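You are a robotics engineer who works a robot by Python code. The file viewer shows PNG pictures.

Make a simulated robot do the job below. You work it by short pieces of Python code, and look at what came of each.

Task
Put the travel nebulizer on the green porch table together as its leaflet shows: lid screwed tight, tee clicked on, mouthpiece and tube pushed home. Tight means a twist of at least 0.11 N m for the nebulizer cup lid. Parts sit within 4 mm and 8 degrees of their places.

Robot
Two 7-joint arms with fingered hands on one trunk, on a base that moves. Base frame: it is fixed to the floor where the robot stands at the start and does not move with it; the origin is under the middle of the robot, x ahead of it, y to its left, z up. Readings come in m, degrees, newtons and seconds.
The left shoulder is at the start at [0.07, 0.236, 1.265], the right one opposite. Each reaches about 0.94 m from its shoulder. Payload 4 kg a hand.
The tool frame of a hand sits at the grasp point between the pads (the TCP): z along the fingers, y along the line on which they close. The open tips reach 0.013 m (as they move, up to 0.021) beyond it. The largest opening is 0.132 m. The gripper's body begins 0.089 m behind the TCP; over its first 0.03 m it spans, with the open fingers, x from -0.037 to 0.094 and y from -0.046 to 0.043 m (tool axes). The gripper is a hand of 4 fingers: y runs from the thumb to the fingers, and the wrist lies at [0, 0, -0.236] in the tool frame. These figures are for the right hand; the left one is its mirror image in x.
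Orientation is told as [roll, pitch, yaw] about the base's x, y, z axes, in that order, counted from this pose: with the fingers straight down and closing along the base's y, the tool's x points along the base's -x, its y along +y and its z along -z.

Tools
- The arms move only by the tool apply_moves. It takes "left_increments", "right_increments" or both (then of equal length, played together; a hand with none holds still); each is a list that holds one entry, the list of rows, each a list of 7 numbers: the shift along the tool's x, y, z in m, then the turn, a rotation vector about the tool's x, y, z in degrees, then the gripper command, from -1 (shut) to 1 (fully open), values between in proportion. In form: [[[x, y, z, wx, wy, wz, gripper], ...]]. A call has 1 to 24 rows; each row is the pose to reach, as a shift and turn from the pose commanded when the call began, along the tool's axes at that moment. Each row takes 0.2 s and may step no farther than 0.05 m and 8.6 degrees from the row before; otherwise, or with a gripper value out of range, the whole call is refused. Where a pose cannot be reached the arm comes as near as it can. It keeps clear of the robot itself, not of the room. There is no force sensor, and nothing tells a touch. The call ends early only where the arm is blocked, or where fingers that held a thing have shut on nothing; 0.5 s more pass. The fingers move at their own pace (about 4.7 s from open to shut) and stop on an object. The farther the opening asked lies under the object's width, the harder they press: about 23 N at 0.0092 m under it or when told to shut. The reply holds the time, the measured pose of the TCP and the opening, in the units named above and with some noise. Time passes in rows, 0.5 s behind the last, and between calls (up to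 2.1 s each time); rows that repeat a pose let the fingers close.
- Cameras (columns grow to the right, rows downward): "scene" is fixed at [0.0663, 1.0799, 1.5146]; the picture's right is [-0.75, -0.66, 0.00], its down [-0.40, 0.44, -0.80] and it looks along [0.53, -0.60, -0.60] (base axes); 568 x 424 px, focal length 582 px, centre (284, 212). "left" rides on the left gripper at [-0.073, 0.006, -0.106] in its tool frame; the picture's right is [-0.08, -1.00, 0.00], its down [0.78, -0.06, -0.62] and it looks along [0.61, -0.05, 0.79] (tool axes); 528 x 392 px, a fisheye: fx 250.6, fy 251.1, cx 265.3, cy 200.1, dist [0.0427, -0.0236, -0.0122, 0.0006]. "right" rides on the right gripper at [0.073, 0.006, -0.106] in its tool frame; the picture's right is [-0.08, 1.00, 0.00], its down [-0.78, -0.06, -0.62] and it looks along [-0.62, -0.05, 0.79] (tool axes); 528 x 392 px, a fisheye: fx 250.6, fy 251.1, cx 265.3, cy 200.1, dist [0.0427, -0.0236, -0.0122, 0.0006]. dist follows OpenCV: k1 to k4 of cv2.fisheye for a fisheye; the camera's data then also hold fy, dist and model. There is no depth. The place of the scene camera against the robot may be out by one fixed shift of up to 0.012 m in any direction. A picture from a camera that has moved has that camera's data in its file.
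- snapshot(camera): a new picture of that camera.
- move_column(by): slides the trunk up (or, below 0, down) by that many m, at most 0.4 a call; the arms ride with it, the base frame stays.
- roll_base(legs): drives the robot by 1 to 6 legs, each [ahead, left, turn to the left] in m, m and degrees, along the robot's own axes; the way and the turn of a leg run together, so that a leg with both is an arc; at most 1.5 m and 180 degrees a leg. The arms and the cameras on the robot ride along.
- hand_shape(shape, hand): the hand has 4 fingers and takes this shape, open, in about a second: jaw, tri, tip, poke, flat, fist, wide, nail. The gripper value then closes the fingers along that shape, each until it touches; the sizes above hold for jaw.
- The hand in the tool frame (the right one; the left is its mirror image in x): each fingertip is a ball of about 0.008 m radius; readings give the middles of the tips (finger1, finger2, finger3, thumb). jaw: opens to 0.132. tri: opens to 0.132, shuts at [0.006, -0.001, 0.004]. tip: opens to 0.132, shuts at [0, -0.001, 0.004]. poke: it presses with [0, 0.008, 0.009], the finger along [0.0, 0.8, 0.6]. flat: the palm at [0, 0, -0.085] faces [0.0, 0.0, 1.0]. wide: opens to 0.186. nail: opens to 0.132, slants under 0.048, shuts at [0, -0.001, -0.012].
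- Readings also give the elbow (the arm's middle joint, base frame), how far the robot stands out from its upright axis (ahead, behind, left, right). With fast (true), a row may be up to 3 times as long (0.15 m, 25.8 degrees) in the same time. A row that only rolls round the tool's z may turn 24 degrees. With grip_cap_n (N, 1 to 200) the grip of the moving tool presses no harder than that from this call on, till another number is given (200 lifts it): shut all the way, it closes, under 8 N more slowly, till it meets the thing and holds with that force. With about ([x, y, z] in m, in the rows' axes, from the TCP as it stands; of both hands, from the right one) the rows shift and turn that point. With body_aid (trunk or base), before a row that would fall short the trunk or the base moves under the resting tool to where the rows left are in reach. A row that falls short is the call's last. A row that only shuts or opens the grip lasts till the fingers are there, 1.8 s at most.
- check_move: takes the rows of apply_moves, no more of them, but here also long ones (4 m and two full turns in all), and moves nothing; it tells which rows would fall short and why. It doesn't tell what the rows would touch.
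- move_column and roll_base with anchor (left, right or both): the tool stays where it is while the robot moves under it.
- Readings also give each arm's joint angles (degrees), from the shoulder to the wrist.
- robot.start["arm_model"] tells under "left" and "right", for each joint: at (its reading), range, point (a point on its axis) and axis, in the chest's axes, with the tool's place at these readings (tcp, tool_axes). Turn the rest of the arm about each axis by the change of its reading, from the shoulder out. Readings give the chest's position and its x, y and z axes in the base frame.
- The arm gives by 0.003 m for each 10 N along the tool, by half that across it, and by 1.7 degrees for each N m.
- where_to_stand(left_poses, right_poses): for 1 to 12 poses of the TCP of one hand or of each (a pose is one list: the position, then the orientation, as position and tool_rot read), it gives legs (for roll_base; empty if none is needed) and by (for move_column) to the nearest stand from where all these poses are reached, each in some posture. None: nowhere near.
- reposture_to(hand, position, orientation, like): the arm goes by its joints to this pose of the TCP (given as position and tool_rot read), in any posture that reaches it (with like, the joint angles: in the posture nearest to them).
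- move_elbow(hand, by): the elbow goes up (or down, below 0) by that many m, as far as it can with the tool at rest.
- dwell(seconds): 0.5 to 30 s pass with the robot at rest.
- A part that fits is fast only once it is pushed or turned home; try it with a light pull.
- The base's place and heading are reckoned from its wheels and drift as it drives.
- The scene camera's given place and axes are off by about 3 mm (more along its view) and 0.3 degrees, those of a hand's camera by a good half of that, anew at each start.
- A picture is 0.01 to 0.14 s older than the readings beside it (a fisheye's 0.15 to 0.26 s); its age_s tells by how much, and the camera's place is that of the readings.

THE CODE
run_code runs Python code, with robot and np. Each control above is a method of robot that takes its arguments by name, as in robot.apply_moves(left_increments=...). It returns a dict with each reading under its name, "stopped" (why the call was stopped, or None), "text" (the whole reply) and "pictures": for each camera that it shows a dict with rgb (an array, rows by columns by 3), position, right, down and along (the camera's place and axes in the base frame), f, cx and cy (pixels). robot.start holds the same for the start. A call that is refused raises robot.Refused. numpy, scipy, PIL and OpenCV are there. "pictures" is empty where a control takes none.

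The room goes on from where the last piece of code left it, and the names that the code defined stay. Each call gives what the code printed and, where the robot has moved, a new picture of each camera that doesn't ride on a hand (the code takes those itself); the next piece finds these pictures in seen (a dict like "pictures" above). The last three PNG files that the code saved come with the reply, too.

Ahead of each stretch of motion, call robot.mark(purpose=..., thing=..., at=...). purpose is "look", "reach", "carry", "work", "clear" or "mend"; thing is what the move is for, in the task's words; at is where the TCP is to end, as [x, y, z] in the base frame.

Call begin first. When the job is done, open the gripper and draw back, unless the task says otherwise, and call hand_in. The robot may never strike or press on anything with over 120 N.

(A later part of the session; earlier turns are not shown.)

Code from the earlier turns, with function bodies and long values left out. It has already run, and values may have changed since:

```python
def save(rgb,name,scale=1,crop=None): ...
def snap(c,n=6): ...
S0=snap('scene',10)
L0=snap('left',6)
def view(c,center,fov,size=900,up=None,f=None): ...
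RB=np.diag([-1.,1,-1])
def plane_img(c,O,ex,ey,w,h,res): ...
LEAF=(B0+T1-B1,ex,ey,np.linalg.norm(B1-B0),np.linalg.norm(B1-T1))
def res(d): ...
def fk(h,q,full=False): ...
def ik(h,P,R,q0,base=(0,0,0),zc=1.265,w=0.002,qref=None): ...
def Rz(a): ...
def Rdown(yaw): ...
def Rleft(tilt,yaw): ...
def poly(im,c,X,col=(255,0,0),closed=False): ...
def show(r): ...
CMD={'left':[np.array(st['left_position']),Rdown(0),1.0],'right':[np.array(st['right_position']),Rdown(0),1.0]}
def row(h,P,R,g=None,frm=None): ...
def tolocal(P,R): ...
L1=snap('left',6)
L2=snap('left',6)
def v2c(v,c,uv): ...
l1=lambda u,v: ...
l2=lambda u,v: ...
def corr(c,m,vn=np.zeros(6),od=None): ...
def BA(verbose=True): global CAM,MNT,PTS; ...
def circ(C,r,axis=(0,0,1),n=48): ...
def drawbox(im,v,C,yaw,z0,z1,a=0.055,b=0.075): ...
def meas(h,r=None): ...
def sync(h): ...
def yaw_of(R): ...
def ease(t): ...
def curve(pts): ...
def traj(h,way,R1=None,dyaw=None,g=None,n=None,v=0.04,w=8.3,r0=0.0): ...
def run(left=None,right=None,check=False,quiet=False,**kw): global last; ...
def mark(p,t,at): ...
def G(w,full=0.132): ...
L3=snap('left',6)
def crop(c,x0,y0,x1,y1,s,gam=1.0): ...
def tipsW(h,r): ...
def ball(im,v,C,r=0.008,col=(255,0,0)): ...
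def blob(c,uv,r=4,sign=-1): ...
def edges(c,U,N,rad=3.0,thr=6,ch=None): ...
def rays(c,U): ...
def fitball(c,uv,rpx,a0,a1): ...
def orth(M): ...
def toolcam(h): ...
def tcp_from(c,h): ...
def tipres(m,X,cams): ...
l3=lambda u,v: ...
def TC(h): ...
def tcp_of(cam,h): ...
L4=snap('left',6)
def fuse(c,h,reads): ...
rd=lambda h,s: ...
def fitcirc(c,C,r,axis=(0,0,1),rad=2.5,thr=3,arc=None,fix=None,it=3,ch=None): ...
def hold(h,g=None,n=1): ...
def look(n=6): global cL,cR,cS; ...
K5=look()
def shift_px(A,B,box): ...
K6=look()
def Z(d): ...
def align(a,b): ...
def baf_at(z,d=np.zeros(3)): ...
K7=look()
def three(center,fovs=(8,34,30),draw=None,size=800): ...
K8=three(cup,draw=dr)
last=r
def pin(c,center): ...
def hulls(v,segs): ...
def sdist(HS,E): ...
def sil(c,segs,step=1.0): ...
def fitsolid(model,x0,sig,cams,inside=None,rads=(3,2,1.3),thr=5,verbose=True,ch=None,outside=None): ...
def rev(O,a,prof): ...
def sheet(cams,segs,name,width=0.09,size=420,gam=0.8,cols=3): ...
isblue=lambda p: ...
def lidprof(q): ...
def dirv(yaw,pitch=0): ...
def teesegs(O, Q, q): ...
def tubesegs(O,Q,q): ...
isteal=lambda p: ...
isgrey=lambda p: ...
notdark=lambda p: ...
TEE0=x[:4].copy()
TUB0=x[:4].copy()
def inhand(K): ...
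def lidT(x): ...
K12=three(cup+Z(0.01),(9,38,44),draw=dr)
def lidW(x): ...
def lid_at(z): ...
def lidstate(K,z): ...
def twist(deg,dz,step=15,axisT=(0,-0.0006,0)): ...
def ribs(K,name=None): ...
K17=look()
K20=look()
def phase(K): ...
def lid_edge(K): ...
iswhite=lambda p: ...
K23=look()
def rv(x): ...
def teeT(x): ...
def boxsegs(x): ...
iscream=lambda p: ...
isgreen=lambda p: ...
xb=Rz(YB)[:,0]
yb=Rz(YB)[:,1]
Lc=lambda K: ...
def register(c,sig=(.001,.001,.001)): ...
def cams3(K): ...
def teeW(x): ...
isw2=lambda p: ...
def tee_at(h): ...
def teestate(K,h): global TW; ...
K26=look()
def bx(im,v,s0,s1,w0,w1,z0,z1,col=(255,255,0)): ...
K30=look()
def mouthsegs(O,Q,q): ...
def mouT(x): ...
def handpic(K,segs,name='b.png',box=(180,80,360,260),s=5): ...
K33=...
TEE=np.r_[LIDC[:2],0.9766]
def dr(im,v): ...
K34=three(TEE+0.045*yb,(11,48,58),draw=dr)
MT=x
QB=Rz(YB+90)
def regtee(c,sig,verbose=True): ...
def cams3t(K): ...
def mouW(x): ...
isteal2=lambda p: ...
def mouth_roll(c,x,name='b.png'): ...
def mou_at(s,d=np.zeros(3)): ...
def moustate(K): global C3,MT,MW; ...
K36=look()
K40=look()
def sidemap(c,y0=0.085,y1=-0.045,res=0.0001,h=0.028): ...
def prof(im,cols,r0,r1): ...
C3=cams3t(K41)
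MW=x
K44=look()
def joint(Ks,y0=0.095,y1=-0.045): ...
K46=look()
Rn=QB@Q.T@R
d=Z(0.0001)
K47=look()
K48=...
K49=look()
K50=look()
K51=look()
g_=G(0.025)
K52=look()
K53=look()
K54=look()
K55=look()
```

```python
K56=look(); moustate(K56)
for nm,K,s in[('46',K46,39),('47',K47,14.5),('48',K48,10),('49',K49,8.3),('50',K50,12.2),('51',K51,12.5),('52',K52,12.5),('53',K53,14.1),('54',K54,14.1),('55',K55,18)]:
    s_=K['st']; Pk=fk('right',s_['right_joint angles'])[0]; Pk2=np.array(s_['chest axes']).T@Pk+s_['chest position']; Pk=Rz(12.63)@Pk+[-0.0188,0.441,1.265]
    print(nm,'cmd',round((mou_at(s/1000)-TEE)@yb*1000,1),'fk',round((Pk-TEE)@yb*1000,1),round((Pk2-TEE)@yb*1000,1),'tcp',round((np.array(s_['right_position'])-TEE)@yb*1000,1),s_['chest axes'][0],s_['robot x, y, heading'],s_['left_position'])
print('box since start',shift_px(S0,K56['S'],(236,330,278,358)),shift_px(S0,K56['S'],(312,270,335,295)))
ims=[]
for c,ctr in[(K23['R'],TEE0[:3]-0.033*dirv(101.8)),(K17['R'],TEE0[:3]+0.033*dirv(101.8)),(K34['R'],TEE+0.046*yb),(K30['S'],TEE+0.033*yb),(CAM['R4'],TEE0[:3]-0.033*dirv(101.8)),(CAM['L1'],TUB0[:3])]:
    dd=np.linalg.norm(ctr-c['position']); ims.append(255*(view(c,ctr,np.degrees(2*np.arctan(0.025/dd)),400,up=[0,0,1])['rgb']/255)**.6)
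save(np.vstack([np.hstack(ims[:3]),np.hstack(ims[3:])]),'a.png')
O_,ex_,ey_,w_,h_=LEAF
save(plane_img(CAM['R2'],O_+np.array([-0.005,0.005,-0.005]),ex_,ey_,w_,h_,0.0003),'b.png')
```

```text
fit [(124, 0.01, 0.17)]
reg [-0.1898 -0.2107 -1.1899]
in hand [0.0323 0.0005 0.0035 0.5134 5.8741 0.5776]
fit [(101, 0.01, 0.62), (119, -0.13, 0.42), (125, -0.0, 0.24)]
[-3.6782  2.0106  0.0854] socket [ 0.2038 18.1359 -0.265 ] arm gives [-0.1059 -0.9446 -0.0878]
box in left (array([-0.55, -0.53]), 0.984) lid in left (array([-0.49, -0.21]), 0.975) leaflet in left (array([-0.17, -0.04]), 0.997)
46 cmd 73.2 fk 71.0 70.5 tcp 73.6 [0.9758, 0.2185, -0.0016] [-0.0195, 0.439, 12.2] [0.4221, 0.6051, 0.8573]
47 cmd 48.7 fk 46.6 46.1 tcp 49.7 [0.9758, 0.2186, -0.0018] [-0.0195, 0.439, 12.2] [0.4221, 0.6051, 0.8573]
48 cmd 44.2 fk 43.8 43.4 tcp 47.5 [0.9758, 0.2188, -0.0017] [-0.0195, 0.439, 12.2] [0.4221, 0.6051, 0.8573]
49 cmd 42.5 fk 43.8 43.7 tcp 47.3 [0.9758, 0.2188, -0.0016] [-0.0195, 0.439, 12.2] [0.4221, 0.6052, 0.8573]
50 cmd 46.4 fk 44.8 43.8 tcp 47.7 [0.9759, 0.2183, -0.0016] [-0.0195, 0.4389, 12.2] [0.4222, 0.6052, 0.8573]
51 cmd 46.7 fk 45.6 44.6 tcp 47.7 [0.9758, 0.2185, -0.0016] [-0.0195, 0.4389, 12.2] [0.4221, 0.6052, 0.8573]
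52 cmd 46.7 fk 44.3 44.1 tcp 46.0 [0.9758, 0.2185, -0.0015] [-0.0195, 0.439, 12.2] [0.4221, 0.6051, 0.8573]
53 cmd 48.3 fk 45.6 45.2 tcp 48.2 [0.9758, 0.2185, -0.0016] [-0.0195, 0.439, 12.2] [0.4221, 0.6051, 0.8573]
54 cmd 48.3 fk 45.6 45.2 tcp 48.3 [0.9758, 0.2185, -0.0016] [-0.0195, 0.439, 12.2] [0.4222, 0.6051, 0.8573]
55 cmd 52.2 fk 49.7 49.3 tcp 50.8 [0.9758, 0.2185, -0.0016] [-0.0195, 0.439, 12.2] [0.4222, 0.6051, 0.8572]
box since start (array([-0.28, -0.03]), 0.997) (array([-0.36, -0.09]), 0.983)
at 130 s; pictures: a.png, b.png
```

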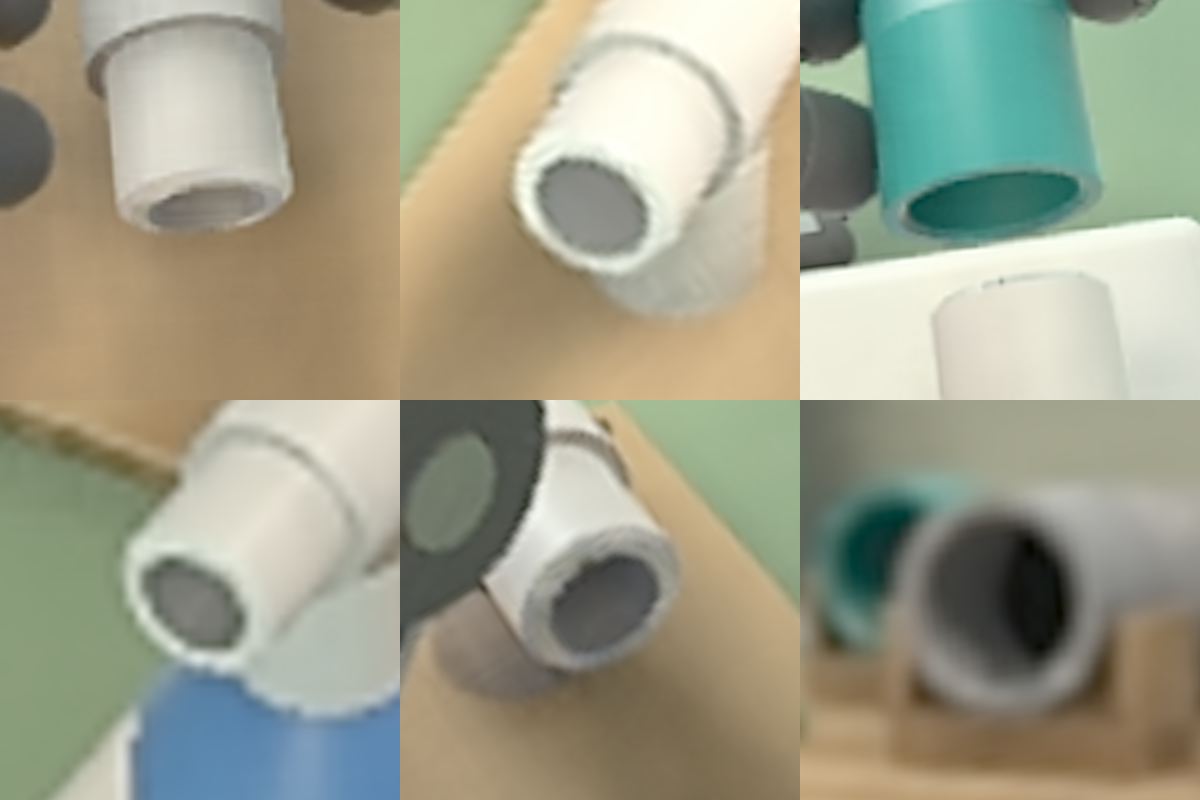

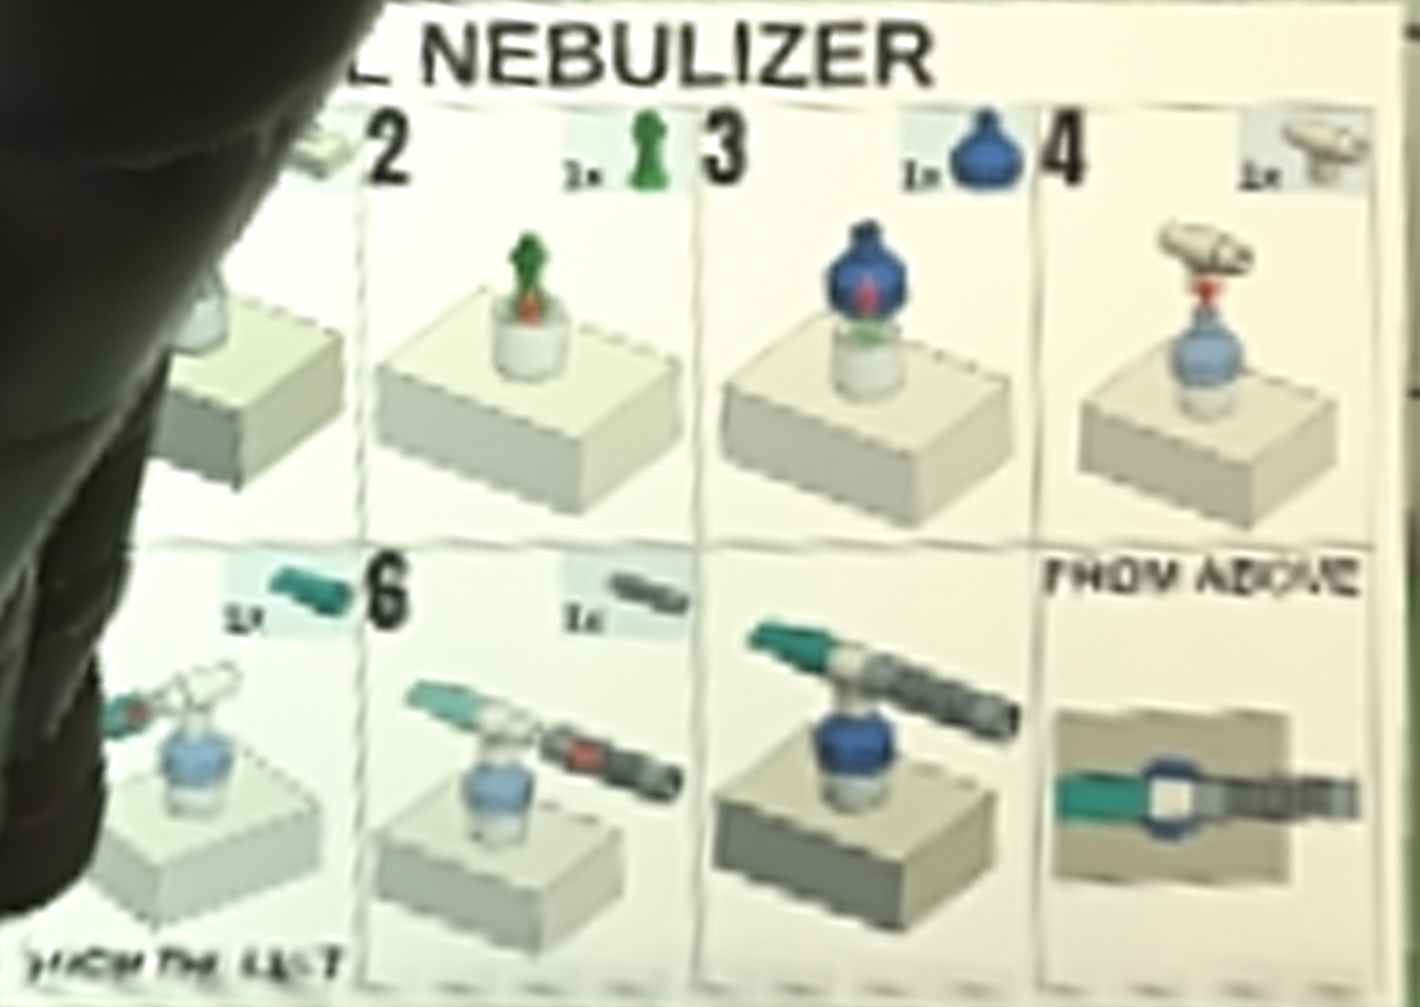

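```python
P,R=tcp_of(C3[2],'right'); P[2]=(P[2]+last['right_position'][2])/2; CMD['right'][0]=P; CMD['right'][1]=R
Rg=QB@rv([3.0,1.8,0.6])@RB
tg=TEE+0.052*yb+Z(0.0028)
mark('mend','mouthpiece',tg)
run(right=[(P,R,G(0.034))]+traj('right',[tg],Rg,g=G(0.034),n=2),quiet=True,grip_cap_n=200)
K57=look(); moustate(K57)
run(right=hold('right',-1),quiet=True,grip_cap_n=200)
K58=look(); moustate(K58); print(last['right_gripper_width'])
Rl=QB@rv([3.0,0,0.6])@RB
mark('mend','mouthpiece',TEE+0.10*yb)
TR=traj('right',[TEE+0.072*yb+Z(0.004),TEE+0.102*yb+Z(0.012)],Rl,v=0.012)
run(right=TR,check=True)
run(right=TR)
K59=look()
MT=fitsolid(mouT,MT,[.003]*3+[.3,3,3],[inhand(K59)],isteal,rads=(6,3,1.3),ch=[0.8,-0.4,-0.4]); print(MT); handpic(K59,mouT(MT))
```

```text
fit [(120, 0.04, 0.19)]
reg [-0.0461 -0.5369 -1.285 ]
in hand [ 0.0326 -0.0005  0.0031  0.5503  2.4424  0.7977]
fit [(113, -0.04, 0.79), (123, -0.04, 0.46), (143, 0.05, 0.22)]
[-3.6767  3.6279  0.3992] socket [-0.0015 18.5658  0.147 ] arm gives [-0.8509  0.19   -1.0445]
box in left (array([-0.52, -0.52]), 0.983) lid in left (array([-0.5 , -0.16]), 0.971) leaflet in left (array([-0.1 ,  0.01]), 0.999)
fit [(118, 0.01, 0.2)]
reg [ 0.2774 -0.4418  0.0111]
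in hand [ 0.0324 -0.0002  0.004   0.573  -1.6799  0.2293]
fit [(103, -0.14, 0.65), (97, -0.0, 0.43), (142, 0.03, 0.23)]
[-1.0439  0.2472  0.7201] socket [ 0.0296 18.8775  0.0542] arm gives [-0.4464 -0.3888 -0.2925]
box in left (array([-0.49, -0.47]), 0.982) lid in left (array([-0.47, -0.09]), 0.969) leaflet in left (array([-0.18, -0.02]), 0.999)
0.0239
every row is in reach
right fingertips at the last pose, as now bent (base frame): [[0.426, 0.687, 0.984], [0.422, 0.71, 0.984], [0.418, 0.732, 0.984], [0.461, 0.718, 0.984]]
stopped: None t 134.8
left [0.4222, 0.6051, 0.8572] [0.7, 64.3, -168.9] 0.1581 [-19.2, 8.2, -45.6, 121.5, 49.7, -28.2, -105.8]
right [0.4411, 0.7139, 0.9893] [3.2, 0.3, 102.3] 0.0242 [112.5, -22.7, -120.3, 61.2, -64.7, 39.5, -3.1]
base [-0.0195, 0.439, 12.2] chest [-0.0189, 0.4413, 1.2644]
right err [-0.2432  1.0292  0.7   ] [-0.3507  0.1291  0.2998]
["right joints allow a turn about the tool's z of: [180.0, 0.0]"]
fit [(172, 0.0, 0.2)]
[ 0.0323 -0.0001  0.0035  0.5944 -1.3698  0.1997]
at 135 s; pictures: scene, a.png, b.png
```

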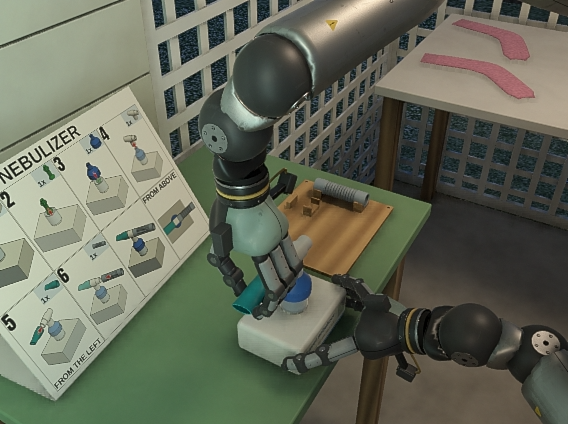

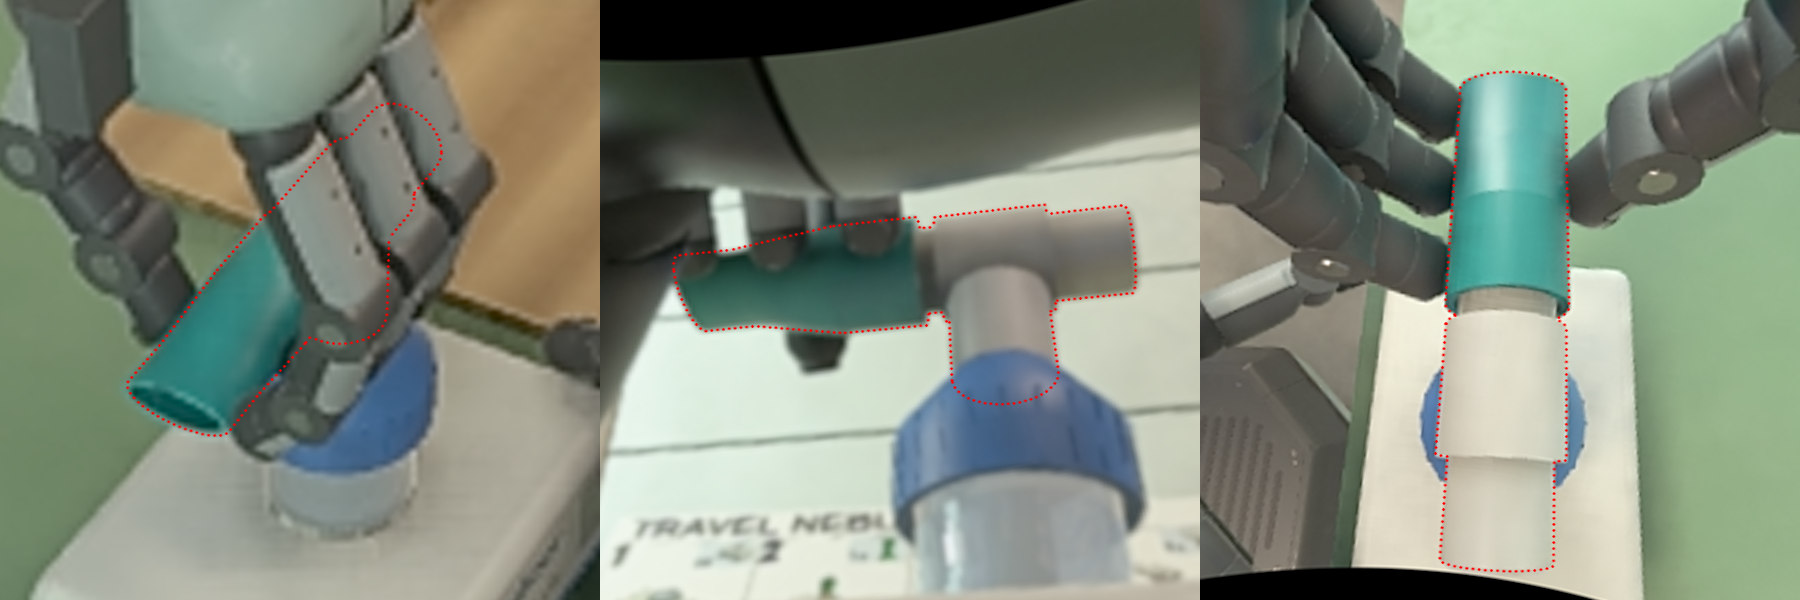

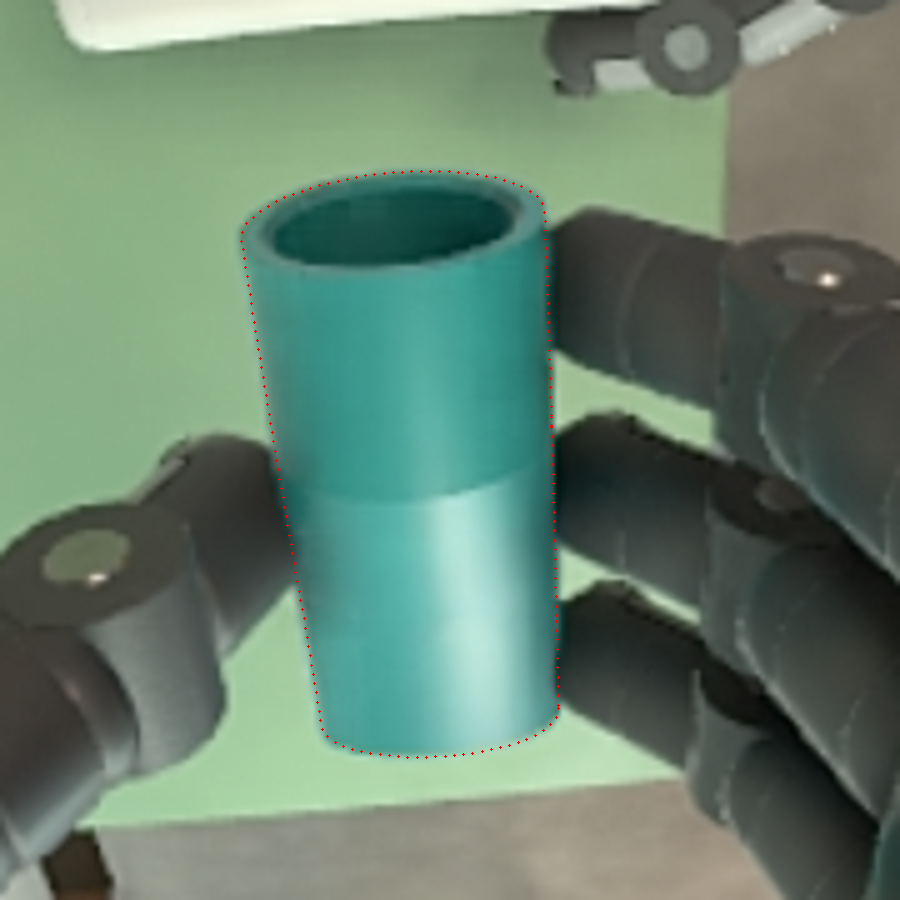

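```python
Rn=QB@rv([3.0,1.4,0.0])@RB; sockT=np.array([0.0327,-0.0001,0.003]); d=np.zeros(3)
mark('mend','mouthpiece',mou_at(0.0135))
run(right=traj('right',[mou_at(0.048),mou_at(0.038)],Rn,v=0.012),quiet=True)
K60=look(); moustate(K60); mouth_roll(C3[0],MW,'z.png'); joint([K60],0.11,-0.04)
```

```text
fit [(119, 0.03, 0.19)]
reg [-0.9386  0.4183 -0.1877]
in hand [ 0.0298 -0.      0.0028  0.6129  1.6905  0.3657]
fit [(99, 0.07, 0.71), (93, 0.04, 0.55), (119, -0.02, 0.29)]
[ 6.5221 -2.6736 -0.4009] socket [-1.2114 39.8933 -1.2666] arm gives [-1.0174  0.6504 -0.3603]
box in left (array([-0.39, -0.54]), 0.981) lid in left (array([-0.41, -0.13]), 0.968) leaflet in left (array([-0.19, -0.03]), 0.997)
[(np.float64(27.4), array([ 27., 124.]), 220, 236), (np.float64(27.4), array([ 29., 127.]), 219, 235), (np.float64(27.3), array([ 31., 129.]), 219, 235), (np.float64(27.2), array([ 33., 131.]), 219, 235)]
-6 31.3 [ 31. 137.]
-3 29.4 [ 32. 135.]
0 27.5 [ 32. 133.]
3 25.5 [ 33. 131.]
6 23.5 [ 33. 128.]
reg [-0.9386  0.4183 -0.1877]
at 136 s; pictures: scene, z.png, b.png, c.png
```

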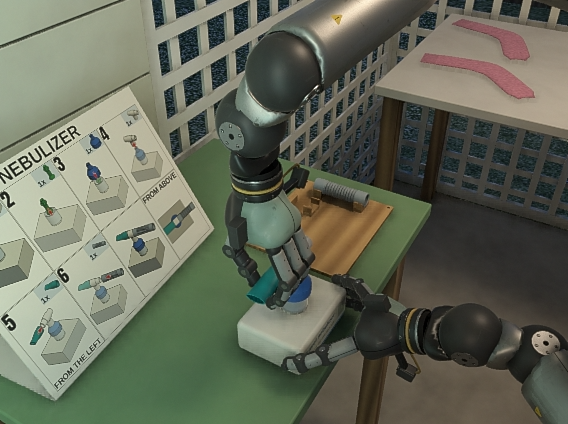

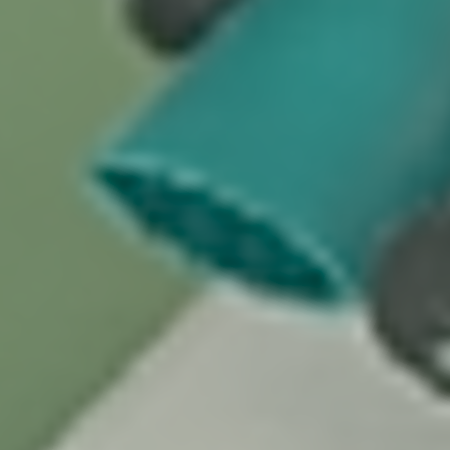

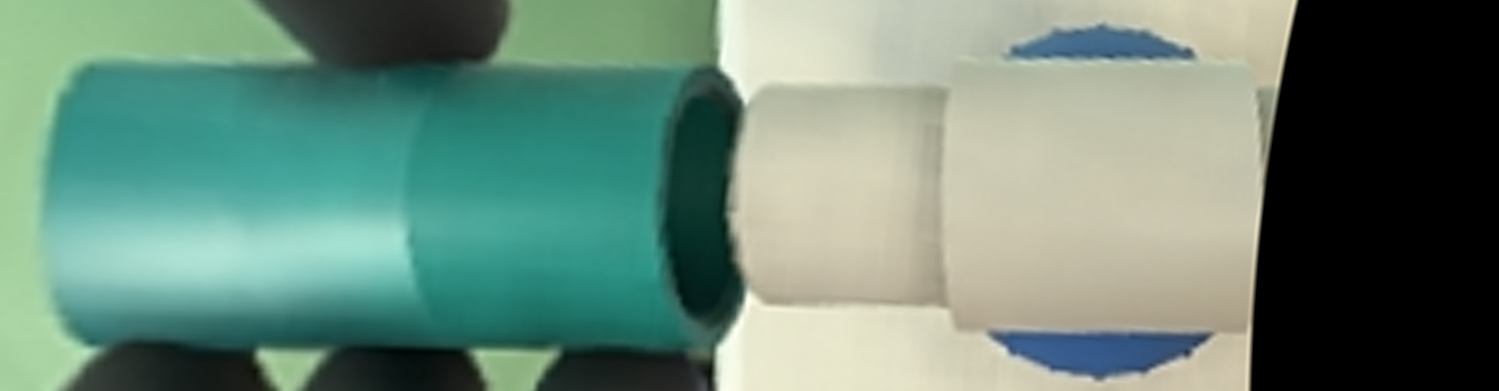

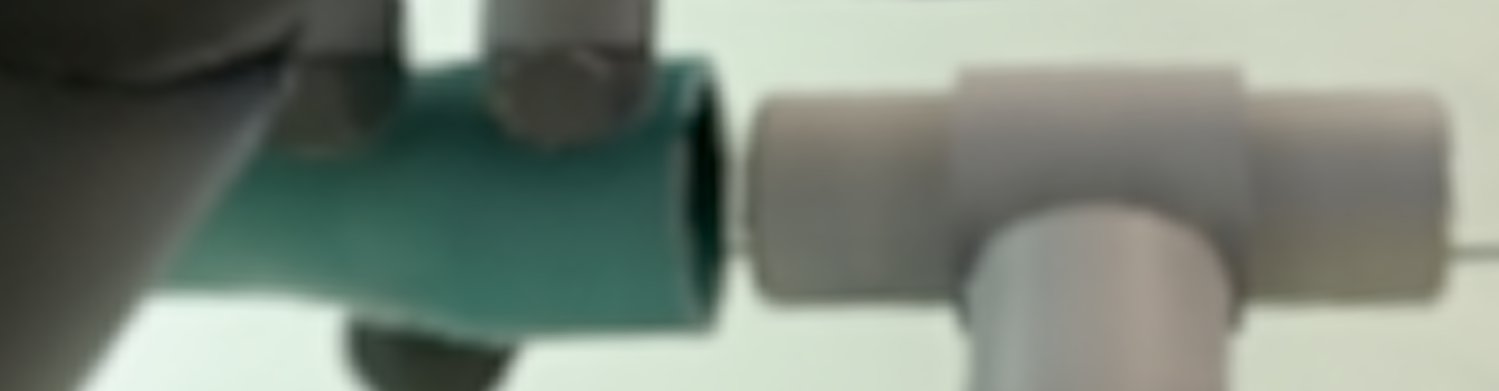

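```python
MT=np.array([0.0323,-0.0001,0.0035,0,-1.37,0.2]); d=0.0012*xb+Z(0.0004)
mark('work','mouthpiece',mou_at(0.0135,d))
run(right=[(mou_at(s,d),Rn,-1) for s in(0.036,0.033,0.029,0.025,0.021,0.018,0.015,0.0125,0.010,0.008)],quiet=True)
K61=look(); moustate(K61); print(last['stopped'],shift_px(K60['S'],K61['S'],(236,330,278,358)))
run(right=[(mou_at(s,d),Rn,-1) for s in(0.0068,0.0055)],quiet=True)
K62=look(); moustate(K62); print(last['stopped'],shift_px(K60['S'],K62['S'],(236,330,278,358)),last['right_tool_rot'])
for K in(K60,K61,K62): print('tip in hand',shift_px(K59['R'],K['R'],(243,212,290,232)))
joint([K61,K62])
```

```text
fit [(120, 0.02, 0.17)]
reg [0.3106 0.3575 0.0656]
in hand [ 0.032  -0.0002  0.0032  0.0316 -1.3061  0.0661]
fit [(97, 0.03, 0.65), (92, 0.04, 0.47), (133, 0.03, 0.23)]
[-0.6248 -0.2985 -0.0559] socket [ 0.3401 13.5374 -0.3719] arm gives [-0.9637  5.2575 -0.7935]
box in left (array([-0.58, -0.57]), 0.982) lid in left (array([-0.52, -0.12]), 0.97) leaflet in left (array([-0.12,  0.14]), 0.996)
None (array([-0.13, -0.02]), 0.999)
fit [(94, 0.04, 0.16)]
reg [-0.3645  1.746  -0.6775]
in hand [ 0.0319  0.0002  0.003   0.0639 -1.6853  0.4933]
fit [(101, -0.15, 1.0), (87, 0.15, 0.49), (129, 0.03, 0.21)]
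[-0.5525 -0.6108 -0.3979] socket [ 0.4648 12.5942 -0.0294] arm gives [-0.5655  6.5112 -0.5748]
box in left (array([-0.71, -0.46]), 0.981) lid in left (array([-0.78, -0.16]), 0.968) leaflet in left (array([ 0.55, -0.01]), 0.996)
None (array([-0.24, -0.76]), 0.994) [3.0, 1.1, 101.4]
tip in hand (array([-0.12,  0.04]), 0.998)
tip in hand (array([-0.12,  0.73]), 0.993)
tip in hand (array([-0.05,  1.55]), 0.993)
reg [0.3106 0.3575 0.0656]
reg [-0.3645  1.746  -0.6775]
at 139 s; pictures: scene, a.png, b.png, c.png
```

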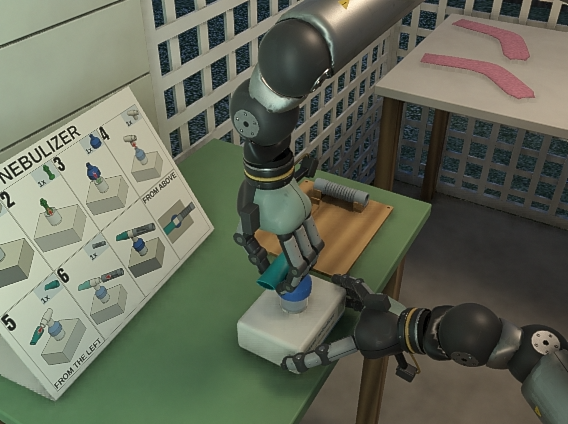

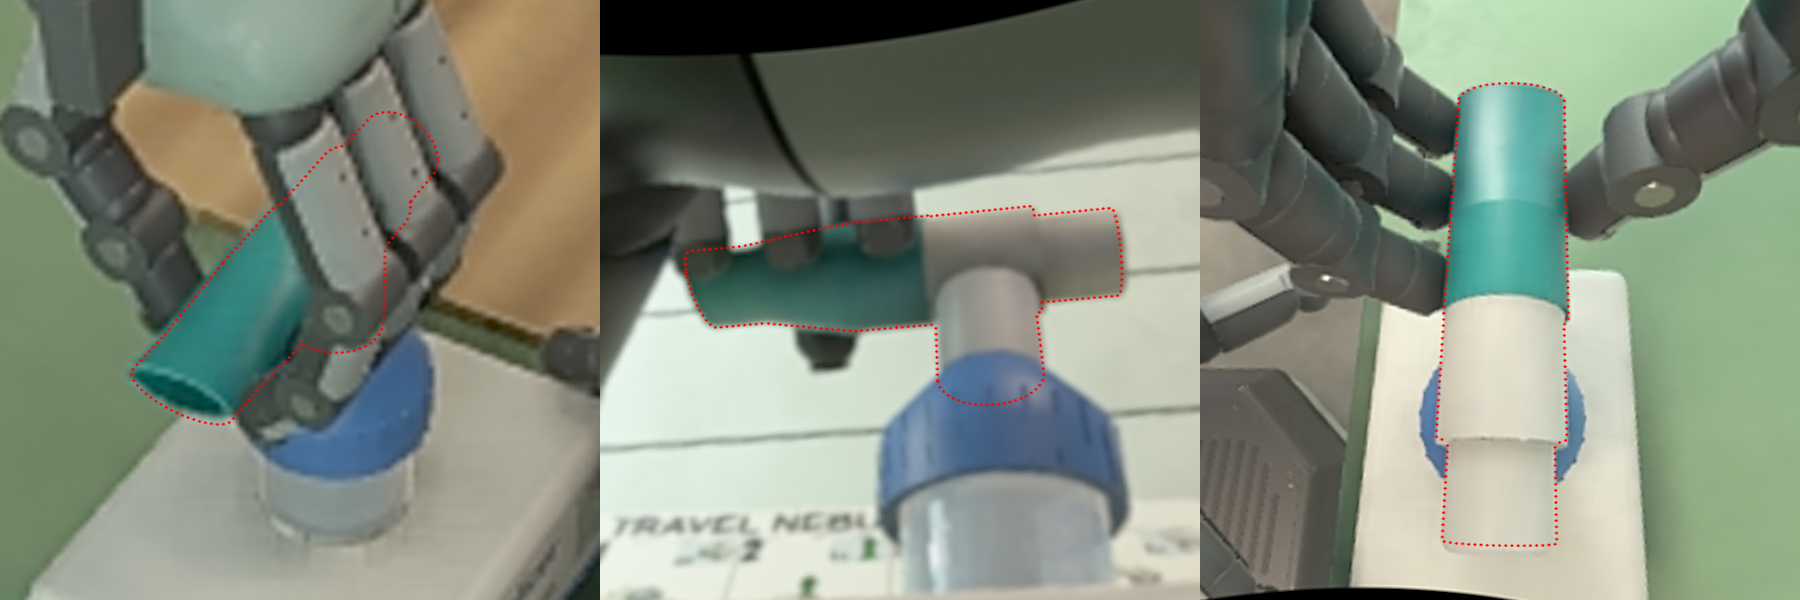

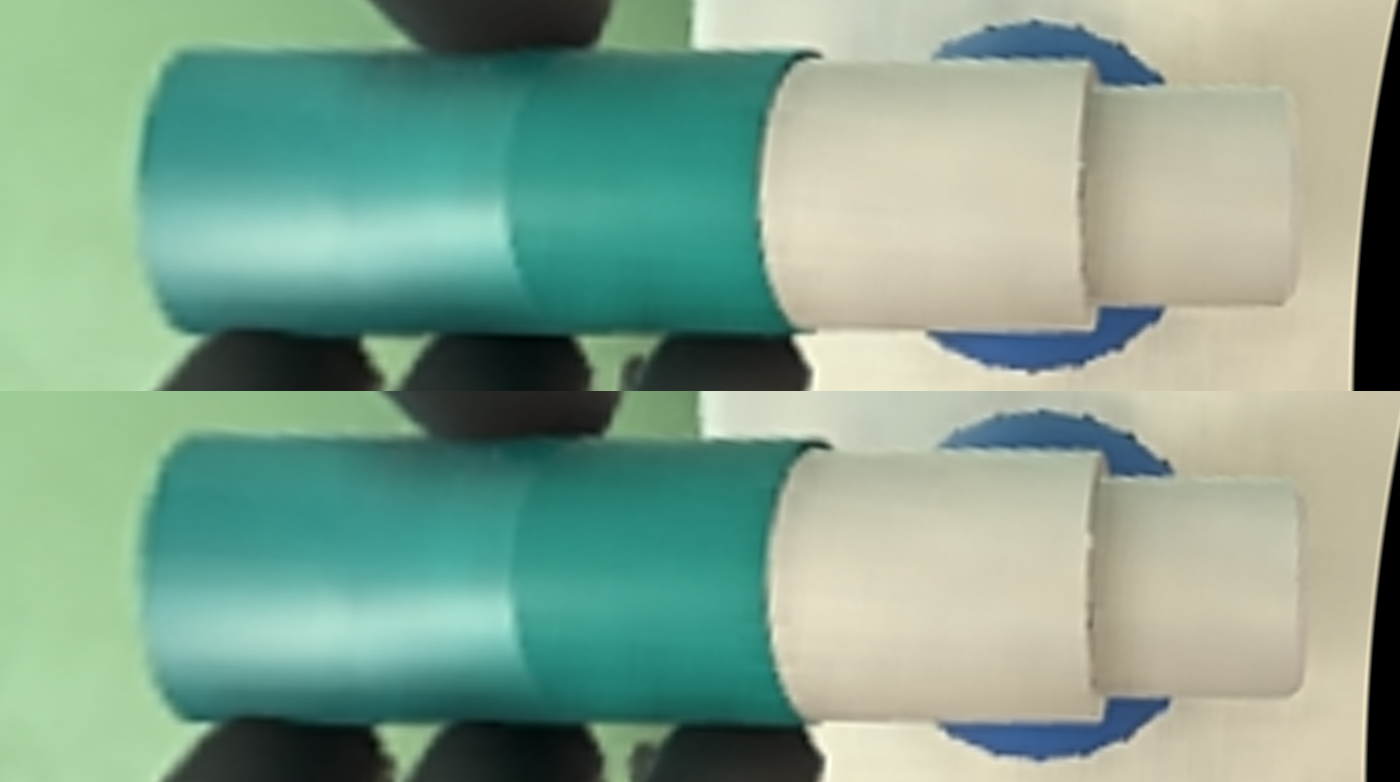

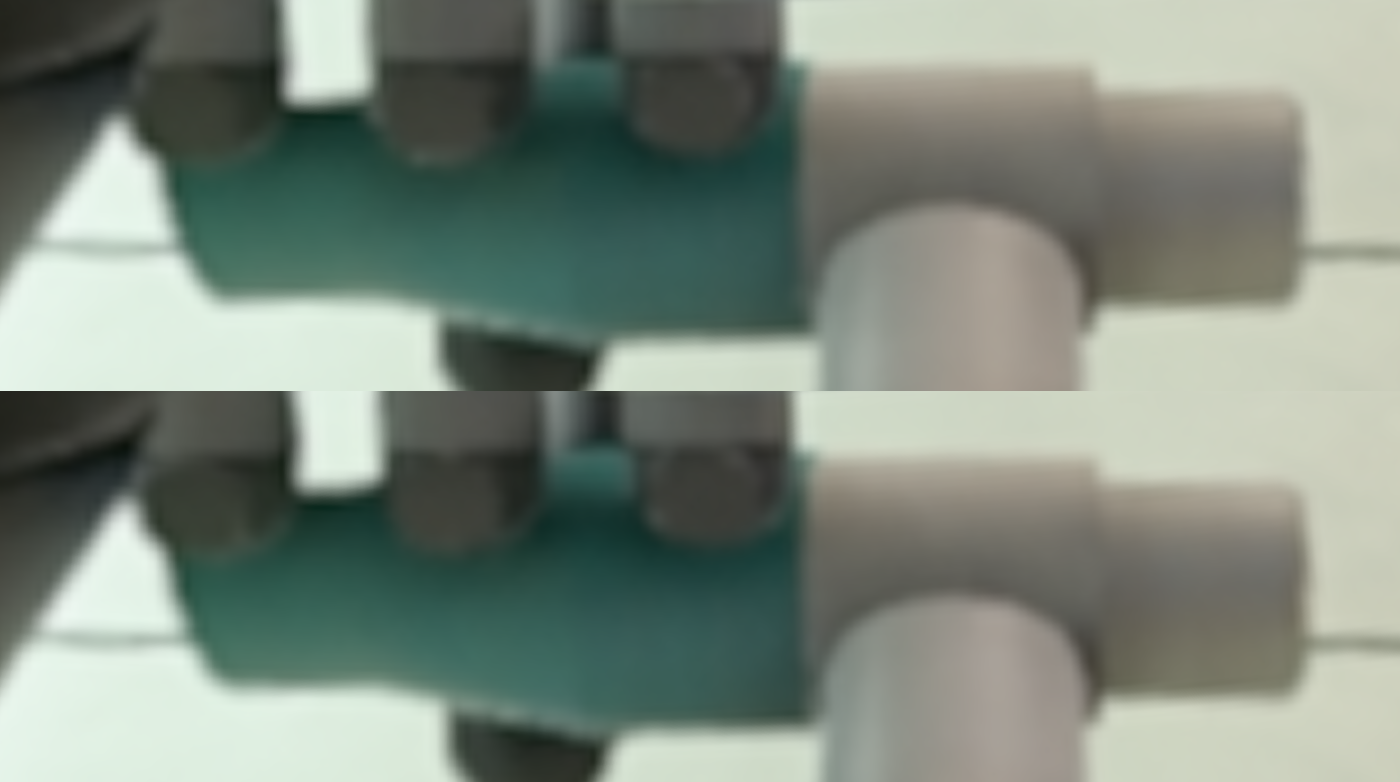

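```python
Ka=look()
mark('clear','mouthpiece',mou_at(0.0125,d))
run(right=[(mou_at(s,d),Rn,-1) for s in (0.009,0.012)]+[(mou_at(0.012,d),Rn,G(0.043))])
Kb=look()
moustate(Kb)
joint([Ka,Kb])
```

```text
stopped: None t 140.6
left [0.4224, 0.6054, 0.8573] [0.8, 64.2, -169.1] 0.1576 [-19.2, 8.4, -45.5, 121.6, 49.4, -28.5, -105.6]
right [0.4539, 0.6582, 0.978] [3.1, 1.5, 101.2] 0.0429 [112.3, -13.0, -118.5, 73.3, -65.0, 33.1, -1.4]
base [-0.0195, 0.4389, 12.2] chest [-0.0184, 0.4403, 1.2649]
right err [ 0.0318  1.1921 -1.2017] [-0.1182  0.0777 -0.2392]
["right joints allow a turn about the tool's z of: [180.0, -110.0]"]
fit [(121, 0.0, 0.17)]
reg [-0.0753  0.4331 -0.1443]
in hand [ 0.0312  0.0003  0.0034  0.0748 -1.4933  0.3049]
fit [(123, -0.17, 0.54), (129, -0.13, 0.4), (132, 0.01, 0.17)]
[-1.443   2.2247 -0.3677] socket [ 0.3031 14.2464  0.2451] arm gives [-0.3945  0.3312 -1.6048]
box in left (array([-0.39, -0.59]), 0.98) lid in left (array([-0.7 , -0.32]), 0.929) leaflet in left (array([0.51, 0.34]), 0.976)
reg [-0.257   1.2151 -0.705 ]
reg [-0.0753  0.4331 -0.1443]
at 141 s; pictures: scene, a.png, b.png, c.png
```

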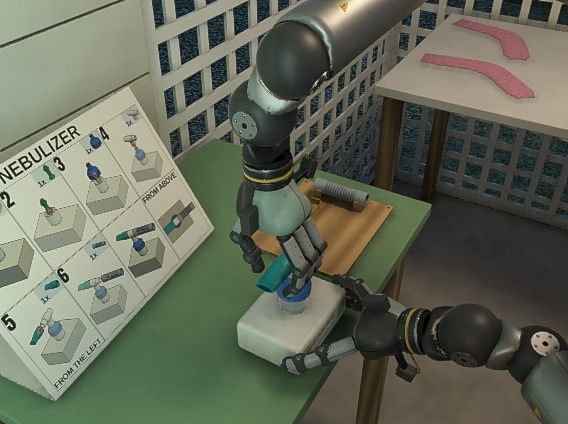

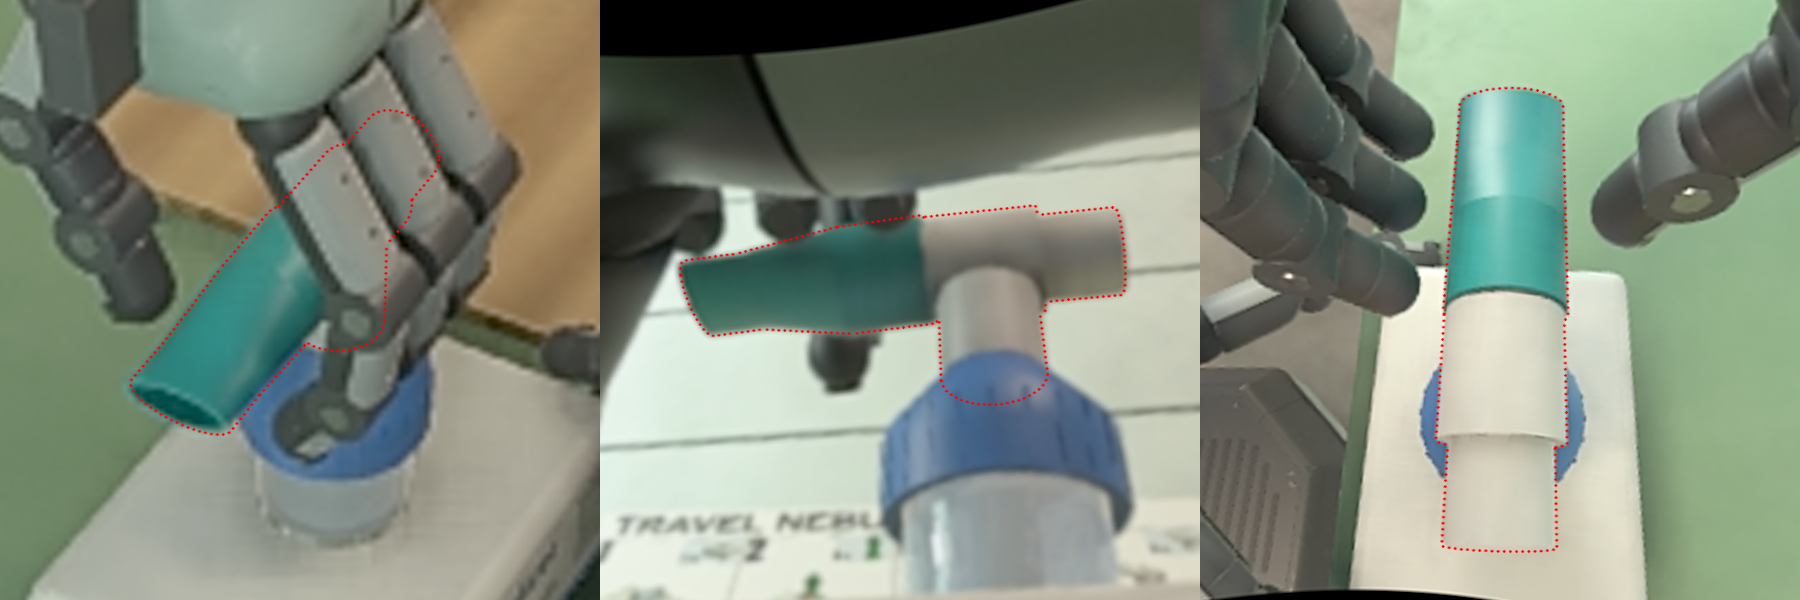

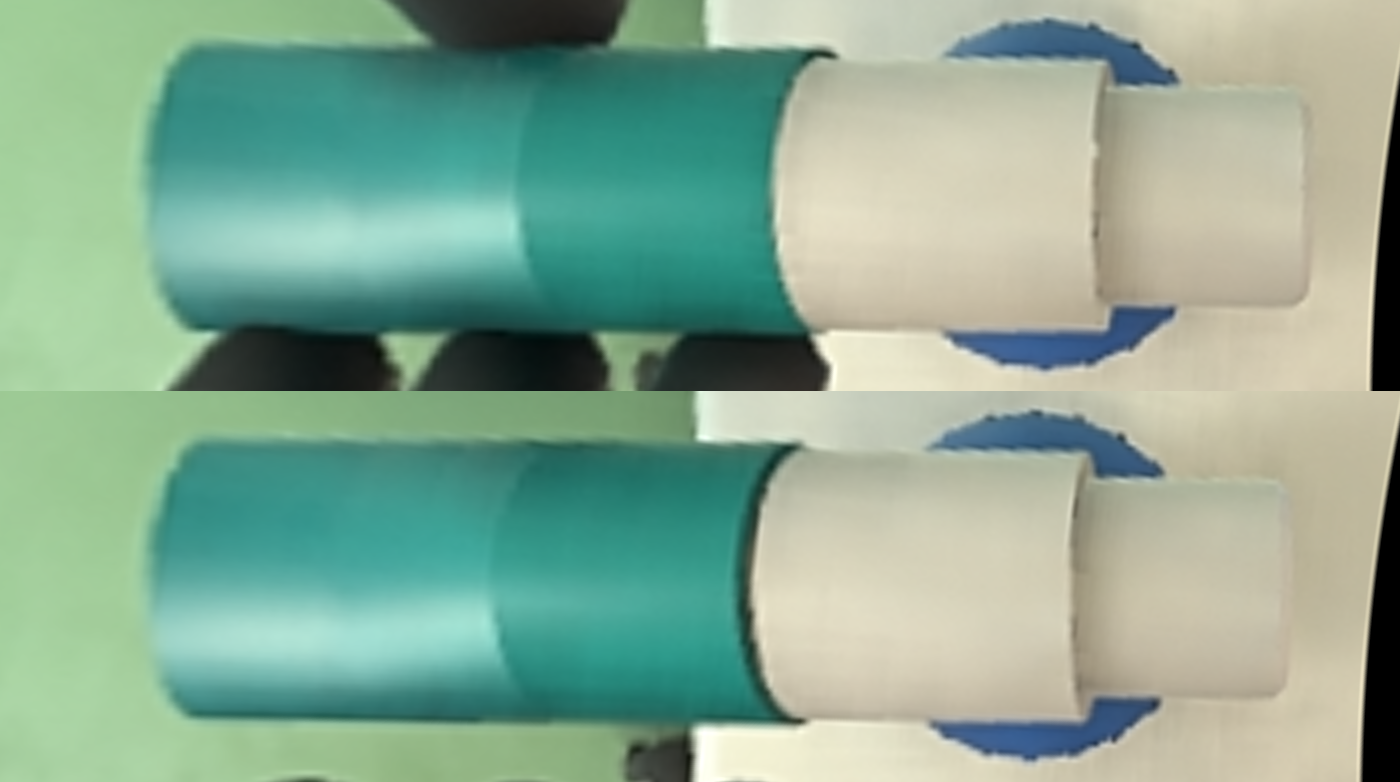

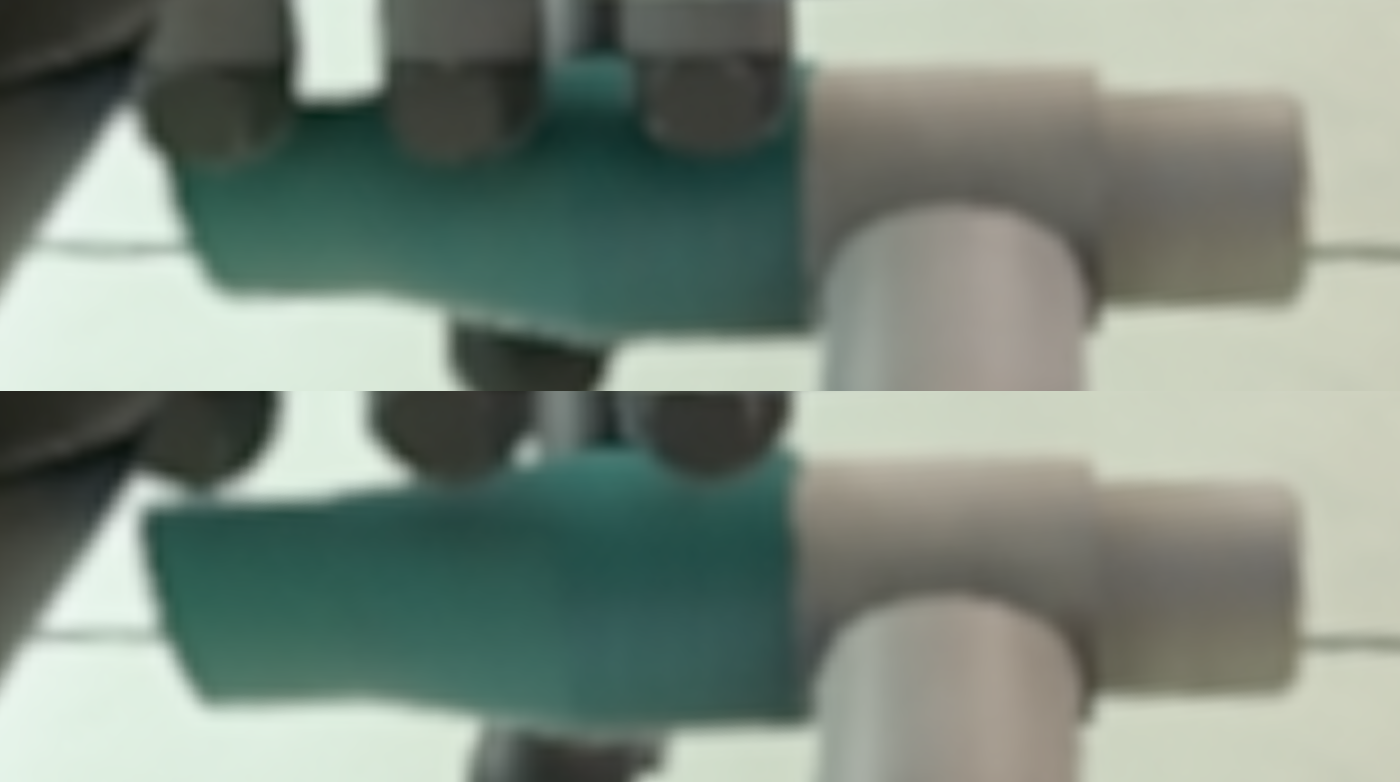

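```python
Sx=snap('scene',20)
save(crop(Sx,0,80,230,410,5)['rgb'],'a.png')
save(np.vstack([np.hstack([k['R']['rgb'] for k in ks]) for ks in ((K5,K8,K12),(K20,K26,K36),(K40,K44,Kb))]),'b.png')
save(np.vstack([np.hstack([k['rgb'] for k in ks]) for ks in ((L0,L1,L2),(L3,L4,K5['L']),(K6['L'],K7['L'],Kb['L']))]),'c.png')
```

```text
at 141 s; pictures: a.png, b.png, c.png
```

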